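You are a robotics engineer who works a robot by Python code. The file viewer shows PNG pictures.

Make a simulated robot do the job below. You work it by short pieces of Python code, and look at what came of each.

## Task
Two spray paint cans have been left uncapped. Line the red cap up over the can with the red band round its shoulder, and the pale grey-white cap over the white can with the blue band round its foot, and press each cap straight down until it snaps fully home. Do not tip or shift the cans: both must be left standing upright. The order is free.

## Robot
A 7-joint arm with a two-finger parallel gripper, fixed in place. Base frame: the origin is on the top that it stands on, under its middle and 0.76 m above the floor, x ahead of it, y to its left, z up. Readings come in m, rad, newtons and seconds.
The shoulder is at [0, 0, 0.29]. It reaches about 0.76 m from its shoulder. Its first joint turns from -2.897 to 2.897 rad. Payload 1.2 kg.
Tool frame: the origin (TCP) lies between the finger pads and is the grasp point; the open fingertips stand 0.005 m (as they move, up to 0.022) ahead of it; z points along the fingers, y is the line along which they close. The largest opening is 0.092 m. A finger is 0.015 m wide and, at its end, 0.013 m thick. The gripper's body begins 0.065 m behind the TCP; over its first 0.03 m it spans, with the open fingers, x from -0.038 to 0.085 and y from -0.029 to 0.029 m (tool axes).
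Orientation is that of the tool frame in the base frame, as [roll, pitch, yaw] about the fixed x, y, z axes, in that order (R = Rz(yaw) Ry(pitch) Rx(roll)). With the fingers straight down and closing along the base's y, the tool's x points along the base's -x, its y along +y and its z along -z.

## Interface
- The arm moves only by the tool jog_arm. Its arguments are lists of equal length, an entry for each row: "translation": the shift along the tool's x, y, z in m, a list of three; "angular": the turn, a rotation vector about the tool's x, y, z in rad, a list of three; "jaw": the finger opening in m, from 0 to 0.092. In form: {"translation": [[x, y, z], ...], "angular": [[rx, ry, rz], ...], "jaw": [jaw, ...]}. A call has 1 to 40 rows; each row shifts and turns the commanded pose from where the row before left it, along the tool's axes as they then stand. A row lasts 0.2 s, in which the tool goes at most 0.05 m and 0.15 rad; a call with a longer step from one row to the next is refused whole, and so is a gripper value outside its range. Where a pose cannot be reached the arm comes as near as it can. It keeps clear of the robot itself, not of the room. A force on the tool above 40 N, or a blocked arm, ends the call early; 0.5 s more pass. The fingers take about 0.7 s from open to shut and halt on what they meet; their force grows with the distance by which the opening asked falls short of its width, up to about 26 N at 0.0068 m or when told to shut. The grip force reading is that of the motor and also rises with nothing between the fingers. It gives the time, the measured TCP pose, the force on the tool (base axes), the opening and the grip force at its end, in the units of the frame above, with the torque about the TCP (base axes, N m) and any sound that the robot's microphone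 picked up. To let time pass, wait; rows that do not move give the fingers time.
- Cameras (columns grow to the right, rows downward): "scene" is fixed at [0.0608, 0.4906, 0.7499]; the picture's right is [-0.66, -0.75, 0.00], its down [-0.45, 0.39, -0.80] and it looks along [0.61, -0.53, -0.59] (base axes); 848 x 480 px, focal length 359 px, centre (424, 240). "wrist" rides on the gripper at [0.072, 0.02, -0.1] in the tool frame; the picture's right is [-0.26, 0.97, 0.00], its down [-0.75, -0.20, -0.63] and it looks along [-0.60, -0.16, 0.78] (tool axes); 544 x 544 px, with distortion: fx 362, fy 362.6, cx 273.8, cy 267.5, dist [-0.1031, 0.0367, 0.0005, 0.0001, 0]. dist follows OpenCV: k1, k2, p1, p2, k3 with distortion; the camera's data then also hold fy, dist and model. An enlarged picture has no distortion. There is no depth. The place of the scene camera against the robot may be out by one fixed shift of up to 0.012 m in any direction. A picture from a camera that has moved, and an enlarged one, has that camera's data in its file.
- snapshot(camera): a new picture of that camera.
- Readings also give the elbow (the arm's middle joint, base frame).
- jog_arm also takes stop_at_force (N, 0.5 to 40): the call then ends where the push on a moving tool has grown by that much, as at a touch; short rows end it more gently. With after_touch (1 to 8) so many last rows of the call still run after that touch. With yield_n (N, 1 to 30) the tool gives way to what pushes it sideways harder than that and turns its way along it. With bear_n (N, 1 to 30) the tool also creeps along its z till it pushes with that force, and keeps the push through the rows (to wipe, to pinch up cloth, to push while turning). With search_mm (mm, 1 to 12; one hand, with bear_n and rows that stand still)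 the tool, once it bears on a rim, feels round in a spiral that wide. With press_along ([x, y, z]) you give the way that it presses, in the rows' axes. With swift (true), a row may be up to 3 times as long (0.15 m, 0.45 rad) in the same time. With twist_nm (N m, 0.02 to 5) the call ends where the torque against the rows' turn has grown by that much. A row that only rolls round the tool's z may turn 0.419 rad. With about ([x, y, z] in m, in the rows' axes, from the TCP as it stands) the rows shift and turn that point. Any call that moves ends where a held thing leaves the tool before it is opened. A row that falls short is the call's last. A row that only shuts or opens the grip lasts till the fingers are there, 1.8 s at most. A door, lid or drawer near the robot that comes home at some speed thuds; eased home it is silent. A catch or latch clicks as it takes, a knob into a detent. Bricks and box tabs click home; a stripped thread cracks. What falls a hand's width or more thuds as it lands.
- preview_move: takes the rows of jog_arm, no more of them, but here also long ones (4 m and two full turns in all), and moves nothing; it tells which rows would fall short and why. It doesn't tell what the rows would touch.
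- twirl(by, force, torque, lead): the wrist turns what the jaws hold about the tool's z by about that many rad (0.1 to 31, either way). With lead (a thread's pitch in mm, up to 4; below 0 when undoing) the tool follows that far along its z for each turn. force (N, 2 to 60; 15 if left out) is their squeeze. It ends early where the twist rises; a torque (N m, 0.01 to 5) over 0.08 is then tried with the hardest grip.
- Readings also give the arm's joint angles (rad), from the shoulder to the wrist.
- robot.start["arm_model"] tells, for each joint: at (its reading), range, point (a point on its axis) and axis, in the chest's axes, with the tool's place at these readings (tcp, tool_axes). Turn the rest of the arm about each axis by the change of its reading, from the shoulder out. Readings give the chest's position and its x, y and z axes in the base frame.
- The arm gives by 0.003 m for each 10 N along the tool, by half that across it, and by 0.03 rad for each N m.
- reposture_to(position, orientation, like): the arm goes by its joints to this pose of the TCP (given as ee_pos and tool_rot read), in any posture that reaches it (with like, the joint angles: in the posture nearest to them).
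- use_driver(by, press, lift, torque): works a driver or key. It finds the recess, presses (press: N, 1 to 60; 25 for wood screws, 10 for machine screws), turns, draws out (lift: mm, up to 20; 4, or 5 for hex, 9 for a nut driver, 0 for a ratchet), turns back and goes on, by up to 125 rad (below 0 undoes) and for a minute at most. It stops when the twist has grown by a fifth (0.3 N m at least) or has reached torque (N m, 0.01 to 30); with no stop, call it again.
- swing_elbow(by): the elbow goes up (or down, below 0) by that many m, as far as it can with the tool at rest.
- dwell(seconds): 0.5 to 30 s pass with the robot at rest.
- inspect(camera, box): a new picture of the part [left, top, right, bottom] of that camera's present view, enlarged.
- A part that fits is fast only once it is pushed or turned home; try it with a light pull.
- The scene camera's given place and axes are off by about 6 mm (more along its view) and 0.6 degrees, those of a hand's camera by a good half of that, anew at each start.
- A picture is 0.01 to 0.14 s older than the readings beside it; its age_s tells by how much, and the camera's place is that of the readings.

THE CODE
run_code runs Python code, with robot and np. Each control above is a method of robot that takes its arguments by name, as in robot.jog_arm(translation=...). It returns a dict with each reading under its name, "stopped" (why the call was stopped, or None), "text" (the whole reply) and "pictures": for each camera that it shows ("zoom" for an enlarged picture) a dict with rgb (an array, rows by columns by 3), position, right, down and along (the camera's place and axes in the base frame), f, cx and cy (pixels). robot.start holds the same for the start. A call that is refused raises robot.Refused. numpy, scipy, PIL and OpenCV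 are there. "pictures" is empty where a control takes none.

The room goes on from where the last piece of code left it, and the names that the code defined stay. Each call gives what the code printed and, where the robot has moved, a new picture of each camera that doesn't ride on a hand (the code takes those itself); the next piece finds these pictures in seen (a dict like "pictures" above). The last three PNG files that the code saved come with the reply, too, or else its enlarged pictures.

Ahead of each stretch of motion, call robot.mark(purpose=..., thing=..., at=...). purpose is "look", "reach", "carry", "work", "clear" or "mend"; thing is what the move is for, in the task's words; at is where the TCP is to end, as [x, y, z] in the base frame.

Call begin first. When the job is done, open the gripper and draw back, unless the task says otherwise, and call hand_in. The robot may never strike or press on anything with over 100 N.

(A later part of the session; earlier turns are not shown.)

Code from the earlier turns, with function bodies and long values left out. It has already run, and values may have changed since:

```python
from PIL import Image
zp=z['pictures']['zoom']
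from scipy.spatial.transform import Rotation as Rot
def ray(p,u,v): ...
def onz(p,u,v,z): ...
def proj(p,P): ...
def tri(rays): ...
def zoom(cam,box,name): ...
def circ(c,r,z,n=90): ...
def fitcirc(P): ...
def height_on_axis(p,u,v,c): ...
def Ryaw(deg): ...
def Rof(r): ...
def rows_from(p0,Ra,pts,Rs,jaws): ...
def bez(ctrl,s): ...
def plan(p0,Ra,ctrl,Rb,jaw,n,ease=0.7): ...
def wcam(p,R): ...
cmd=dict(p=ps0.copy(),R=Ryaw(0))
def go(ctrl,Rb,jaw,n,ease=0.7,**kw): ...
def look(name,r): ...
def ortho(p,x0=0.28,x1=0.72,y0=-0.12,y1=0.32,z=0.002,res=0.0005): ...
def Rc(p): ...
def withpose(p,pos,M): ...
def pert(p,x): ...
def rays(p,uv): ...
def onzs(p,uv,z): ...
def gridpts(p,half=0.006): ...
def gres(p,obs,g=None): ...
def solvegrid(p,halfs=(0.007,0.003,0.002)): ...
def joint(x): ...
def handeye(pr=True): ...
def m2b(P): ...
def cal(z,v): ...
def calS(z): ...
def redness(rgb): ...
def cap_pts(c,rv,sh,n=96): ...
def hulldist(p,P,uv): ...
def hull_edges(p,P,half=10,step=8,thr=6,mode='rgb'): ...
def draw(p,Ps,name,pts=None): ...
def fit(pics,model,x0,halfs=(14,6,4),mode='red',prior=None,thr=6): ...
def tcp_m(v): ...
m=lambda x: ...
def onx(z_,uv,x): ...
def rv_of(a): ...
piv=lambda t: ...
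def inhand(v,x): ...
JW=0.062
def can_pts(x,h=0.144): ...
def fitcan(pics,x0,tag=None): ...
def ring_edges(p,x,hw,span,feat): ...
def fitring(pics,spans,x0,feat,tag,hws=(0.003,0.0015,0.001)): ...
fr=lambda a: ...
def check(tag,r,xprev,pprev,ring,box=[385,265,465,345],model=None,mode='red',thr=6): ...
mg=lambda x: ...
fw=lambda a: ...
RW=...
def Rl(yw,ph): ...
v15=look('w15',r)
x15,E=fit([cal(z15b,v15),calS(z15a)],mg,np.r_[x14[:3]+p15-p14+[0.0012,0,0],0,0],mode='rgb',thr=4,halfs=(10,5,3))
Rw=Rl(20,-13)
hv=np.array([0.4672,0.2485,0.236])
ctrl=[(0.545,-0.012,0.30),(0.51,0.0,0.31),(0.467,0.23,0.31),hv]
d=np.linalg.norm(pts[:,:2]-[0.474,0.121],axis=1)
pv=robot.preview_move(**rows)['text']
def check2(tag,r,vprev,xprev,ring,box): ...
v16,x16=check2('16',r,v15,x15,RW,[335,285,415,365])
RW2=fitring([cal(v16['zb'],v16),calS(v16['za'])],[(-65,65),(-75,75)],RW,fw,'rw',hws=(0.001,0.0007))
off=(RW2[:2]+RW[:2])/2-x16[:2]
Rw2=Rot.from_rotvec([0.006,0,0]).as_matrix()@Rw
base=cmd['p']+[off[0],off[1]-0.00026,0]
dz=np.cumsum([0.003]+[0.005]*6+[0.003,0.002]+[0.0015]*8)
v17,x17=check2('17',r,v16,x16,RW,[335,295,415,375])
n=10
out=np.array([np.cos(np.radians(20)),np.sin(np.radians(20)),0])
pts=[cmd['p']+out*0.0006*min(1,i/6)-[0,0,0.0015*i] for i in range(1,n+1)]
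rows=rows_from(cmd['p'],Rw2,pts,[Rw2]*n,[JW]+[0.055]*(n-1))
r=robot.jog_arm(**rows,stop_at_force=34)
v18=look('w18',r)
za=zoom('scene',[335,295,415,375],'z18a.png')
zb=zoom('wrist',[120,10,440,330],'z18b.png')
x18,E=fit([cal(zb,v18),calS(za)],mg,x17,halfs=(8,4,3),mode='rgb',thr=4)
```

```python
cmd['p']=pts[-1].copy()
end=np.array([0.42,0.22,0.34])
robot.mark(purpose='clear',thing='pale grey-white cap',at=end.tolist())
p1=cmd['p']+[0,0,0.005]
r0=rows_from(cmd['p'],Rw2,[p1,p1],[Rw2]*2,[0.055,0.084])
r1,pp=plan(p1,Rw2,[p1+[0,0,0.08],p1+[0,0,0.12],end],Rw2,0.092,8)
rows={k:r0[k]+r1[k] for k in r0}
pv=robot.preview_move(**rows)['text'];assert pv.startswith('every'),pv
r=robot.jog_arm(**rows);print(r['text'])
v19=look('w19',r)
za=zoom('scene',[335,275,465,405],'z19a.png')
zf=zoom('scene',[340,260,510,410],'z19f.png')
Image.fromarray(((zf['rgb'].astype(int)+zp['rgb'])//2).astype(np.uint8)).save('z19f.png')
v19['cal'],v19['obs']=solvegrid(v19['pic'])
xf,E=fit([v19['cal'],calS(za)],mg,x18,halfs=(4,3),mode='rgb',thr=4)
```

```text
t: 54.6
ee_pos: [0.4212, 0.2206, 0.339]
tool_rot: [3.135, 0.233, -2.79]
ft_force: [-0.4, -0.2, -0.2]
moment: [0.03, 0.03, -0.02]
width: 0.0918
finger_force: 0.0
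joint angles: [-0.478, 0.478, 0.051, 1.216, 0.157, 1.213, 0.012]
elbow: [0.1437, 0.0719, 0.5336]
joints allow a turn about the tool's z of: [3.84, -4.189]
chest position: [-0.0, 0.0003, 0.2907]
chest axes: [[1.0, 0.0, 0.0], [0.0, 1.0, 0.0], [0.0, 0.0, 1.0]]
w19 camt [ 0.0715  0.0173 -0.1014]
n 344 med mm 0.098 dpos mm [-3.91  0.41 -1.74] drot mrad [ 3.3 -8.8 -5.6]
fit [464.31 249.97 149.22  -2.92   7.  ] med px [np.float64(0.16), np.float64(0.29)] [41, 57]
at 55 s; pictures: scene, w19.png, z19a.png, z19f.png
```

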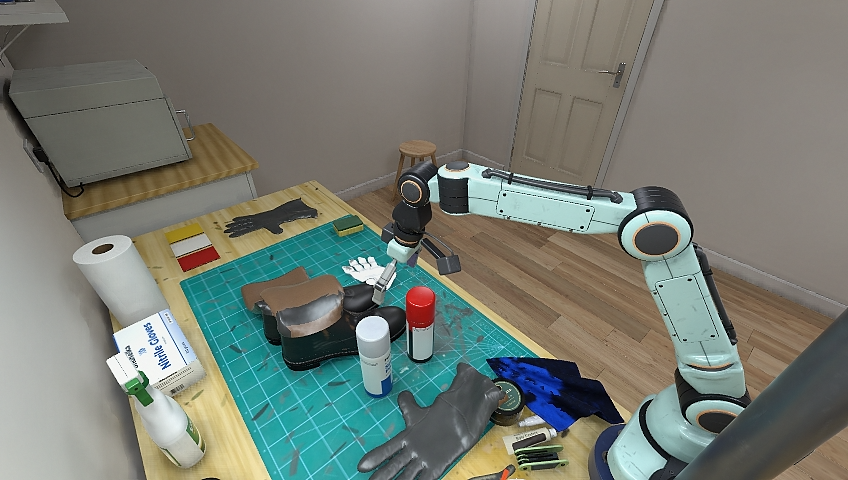

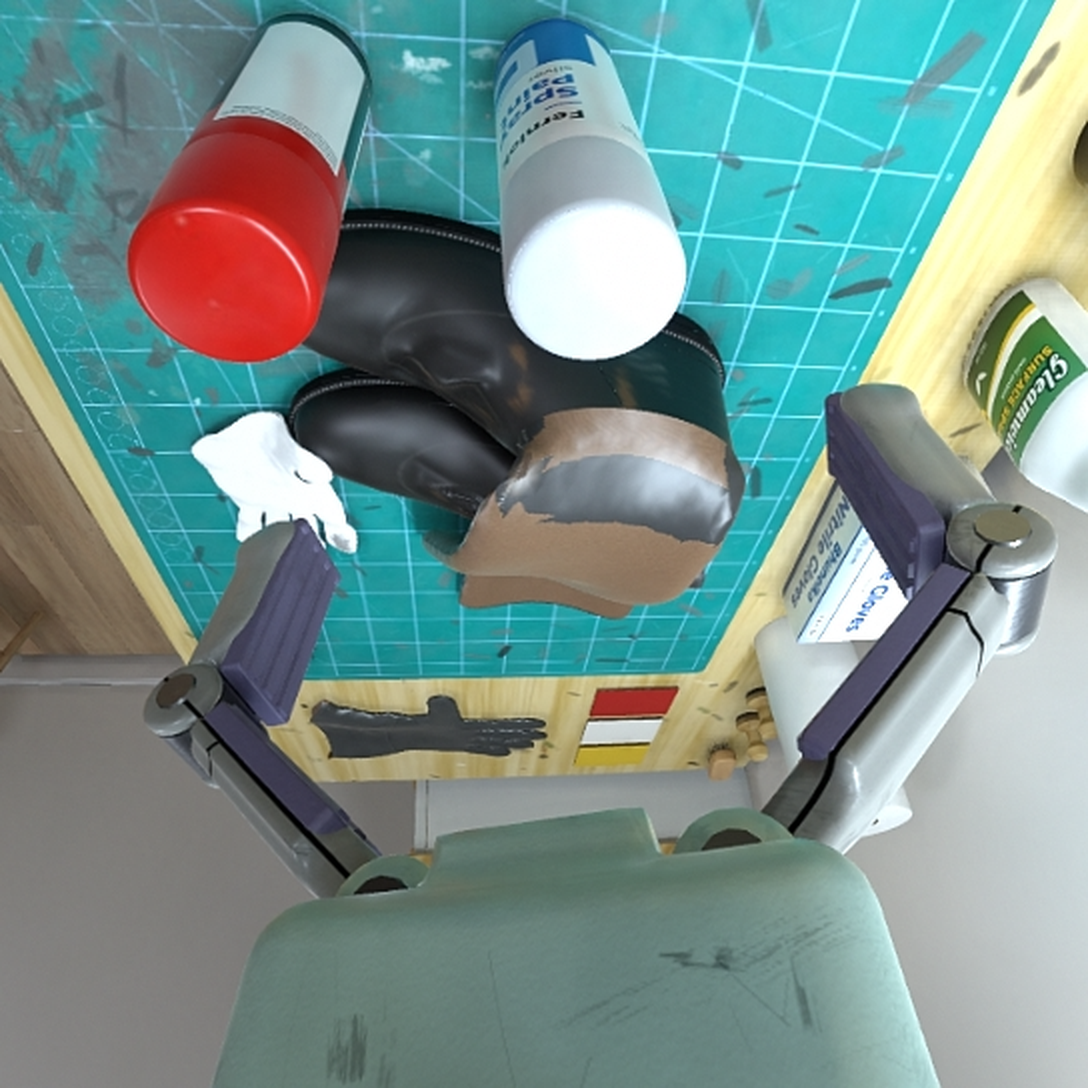

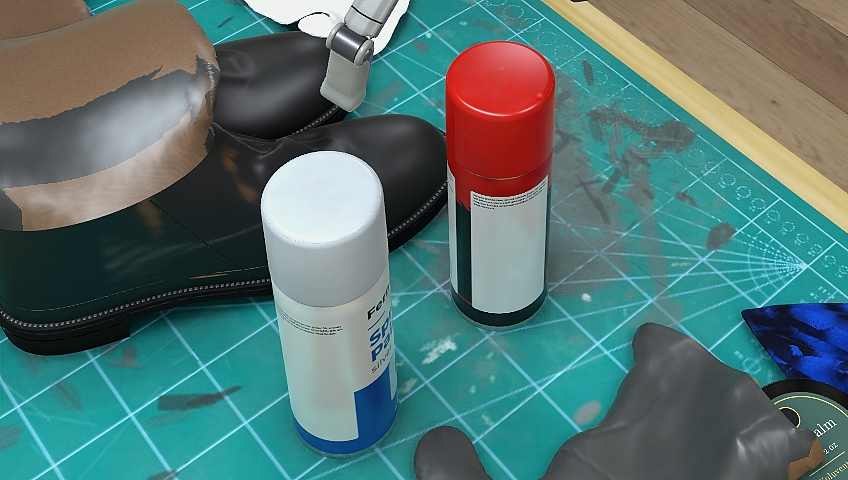

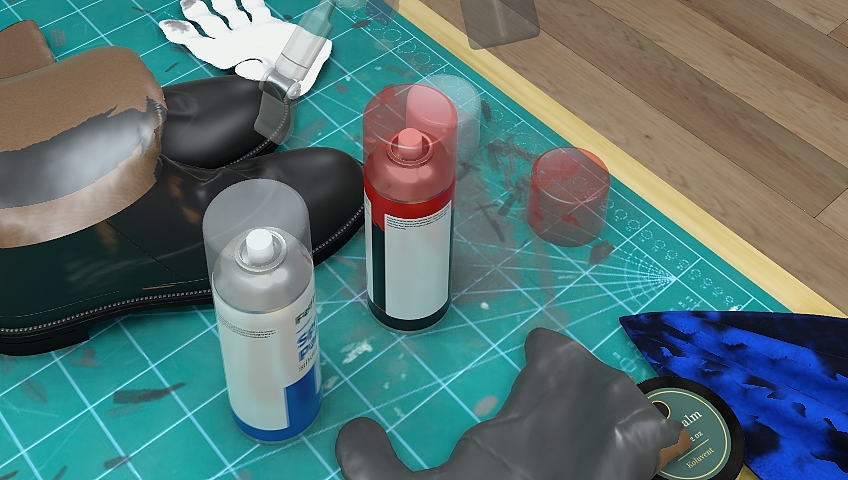

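Request:
hand_in()

```text
Handed in.
```

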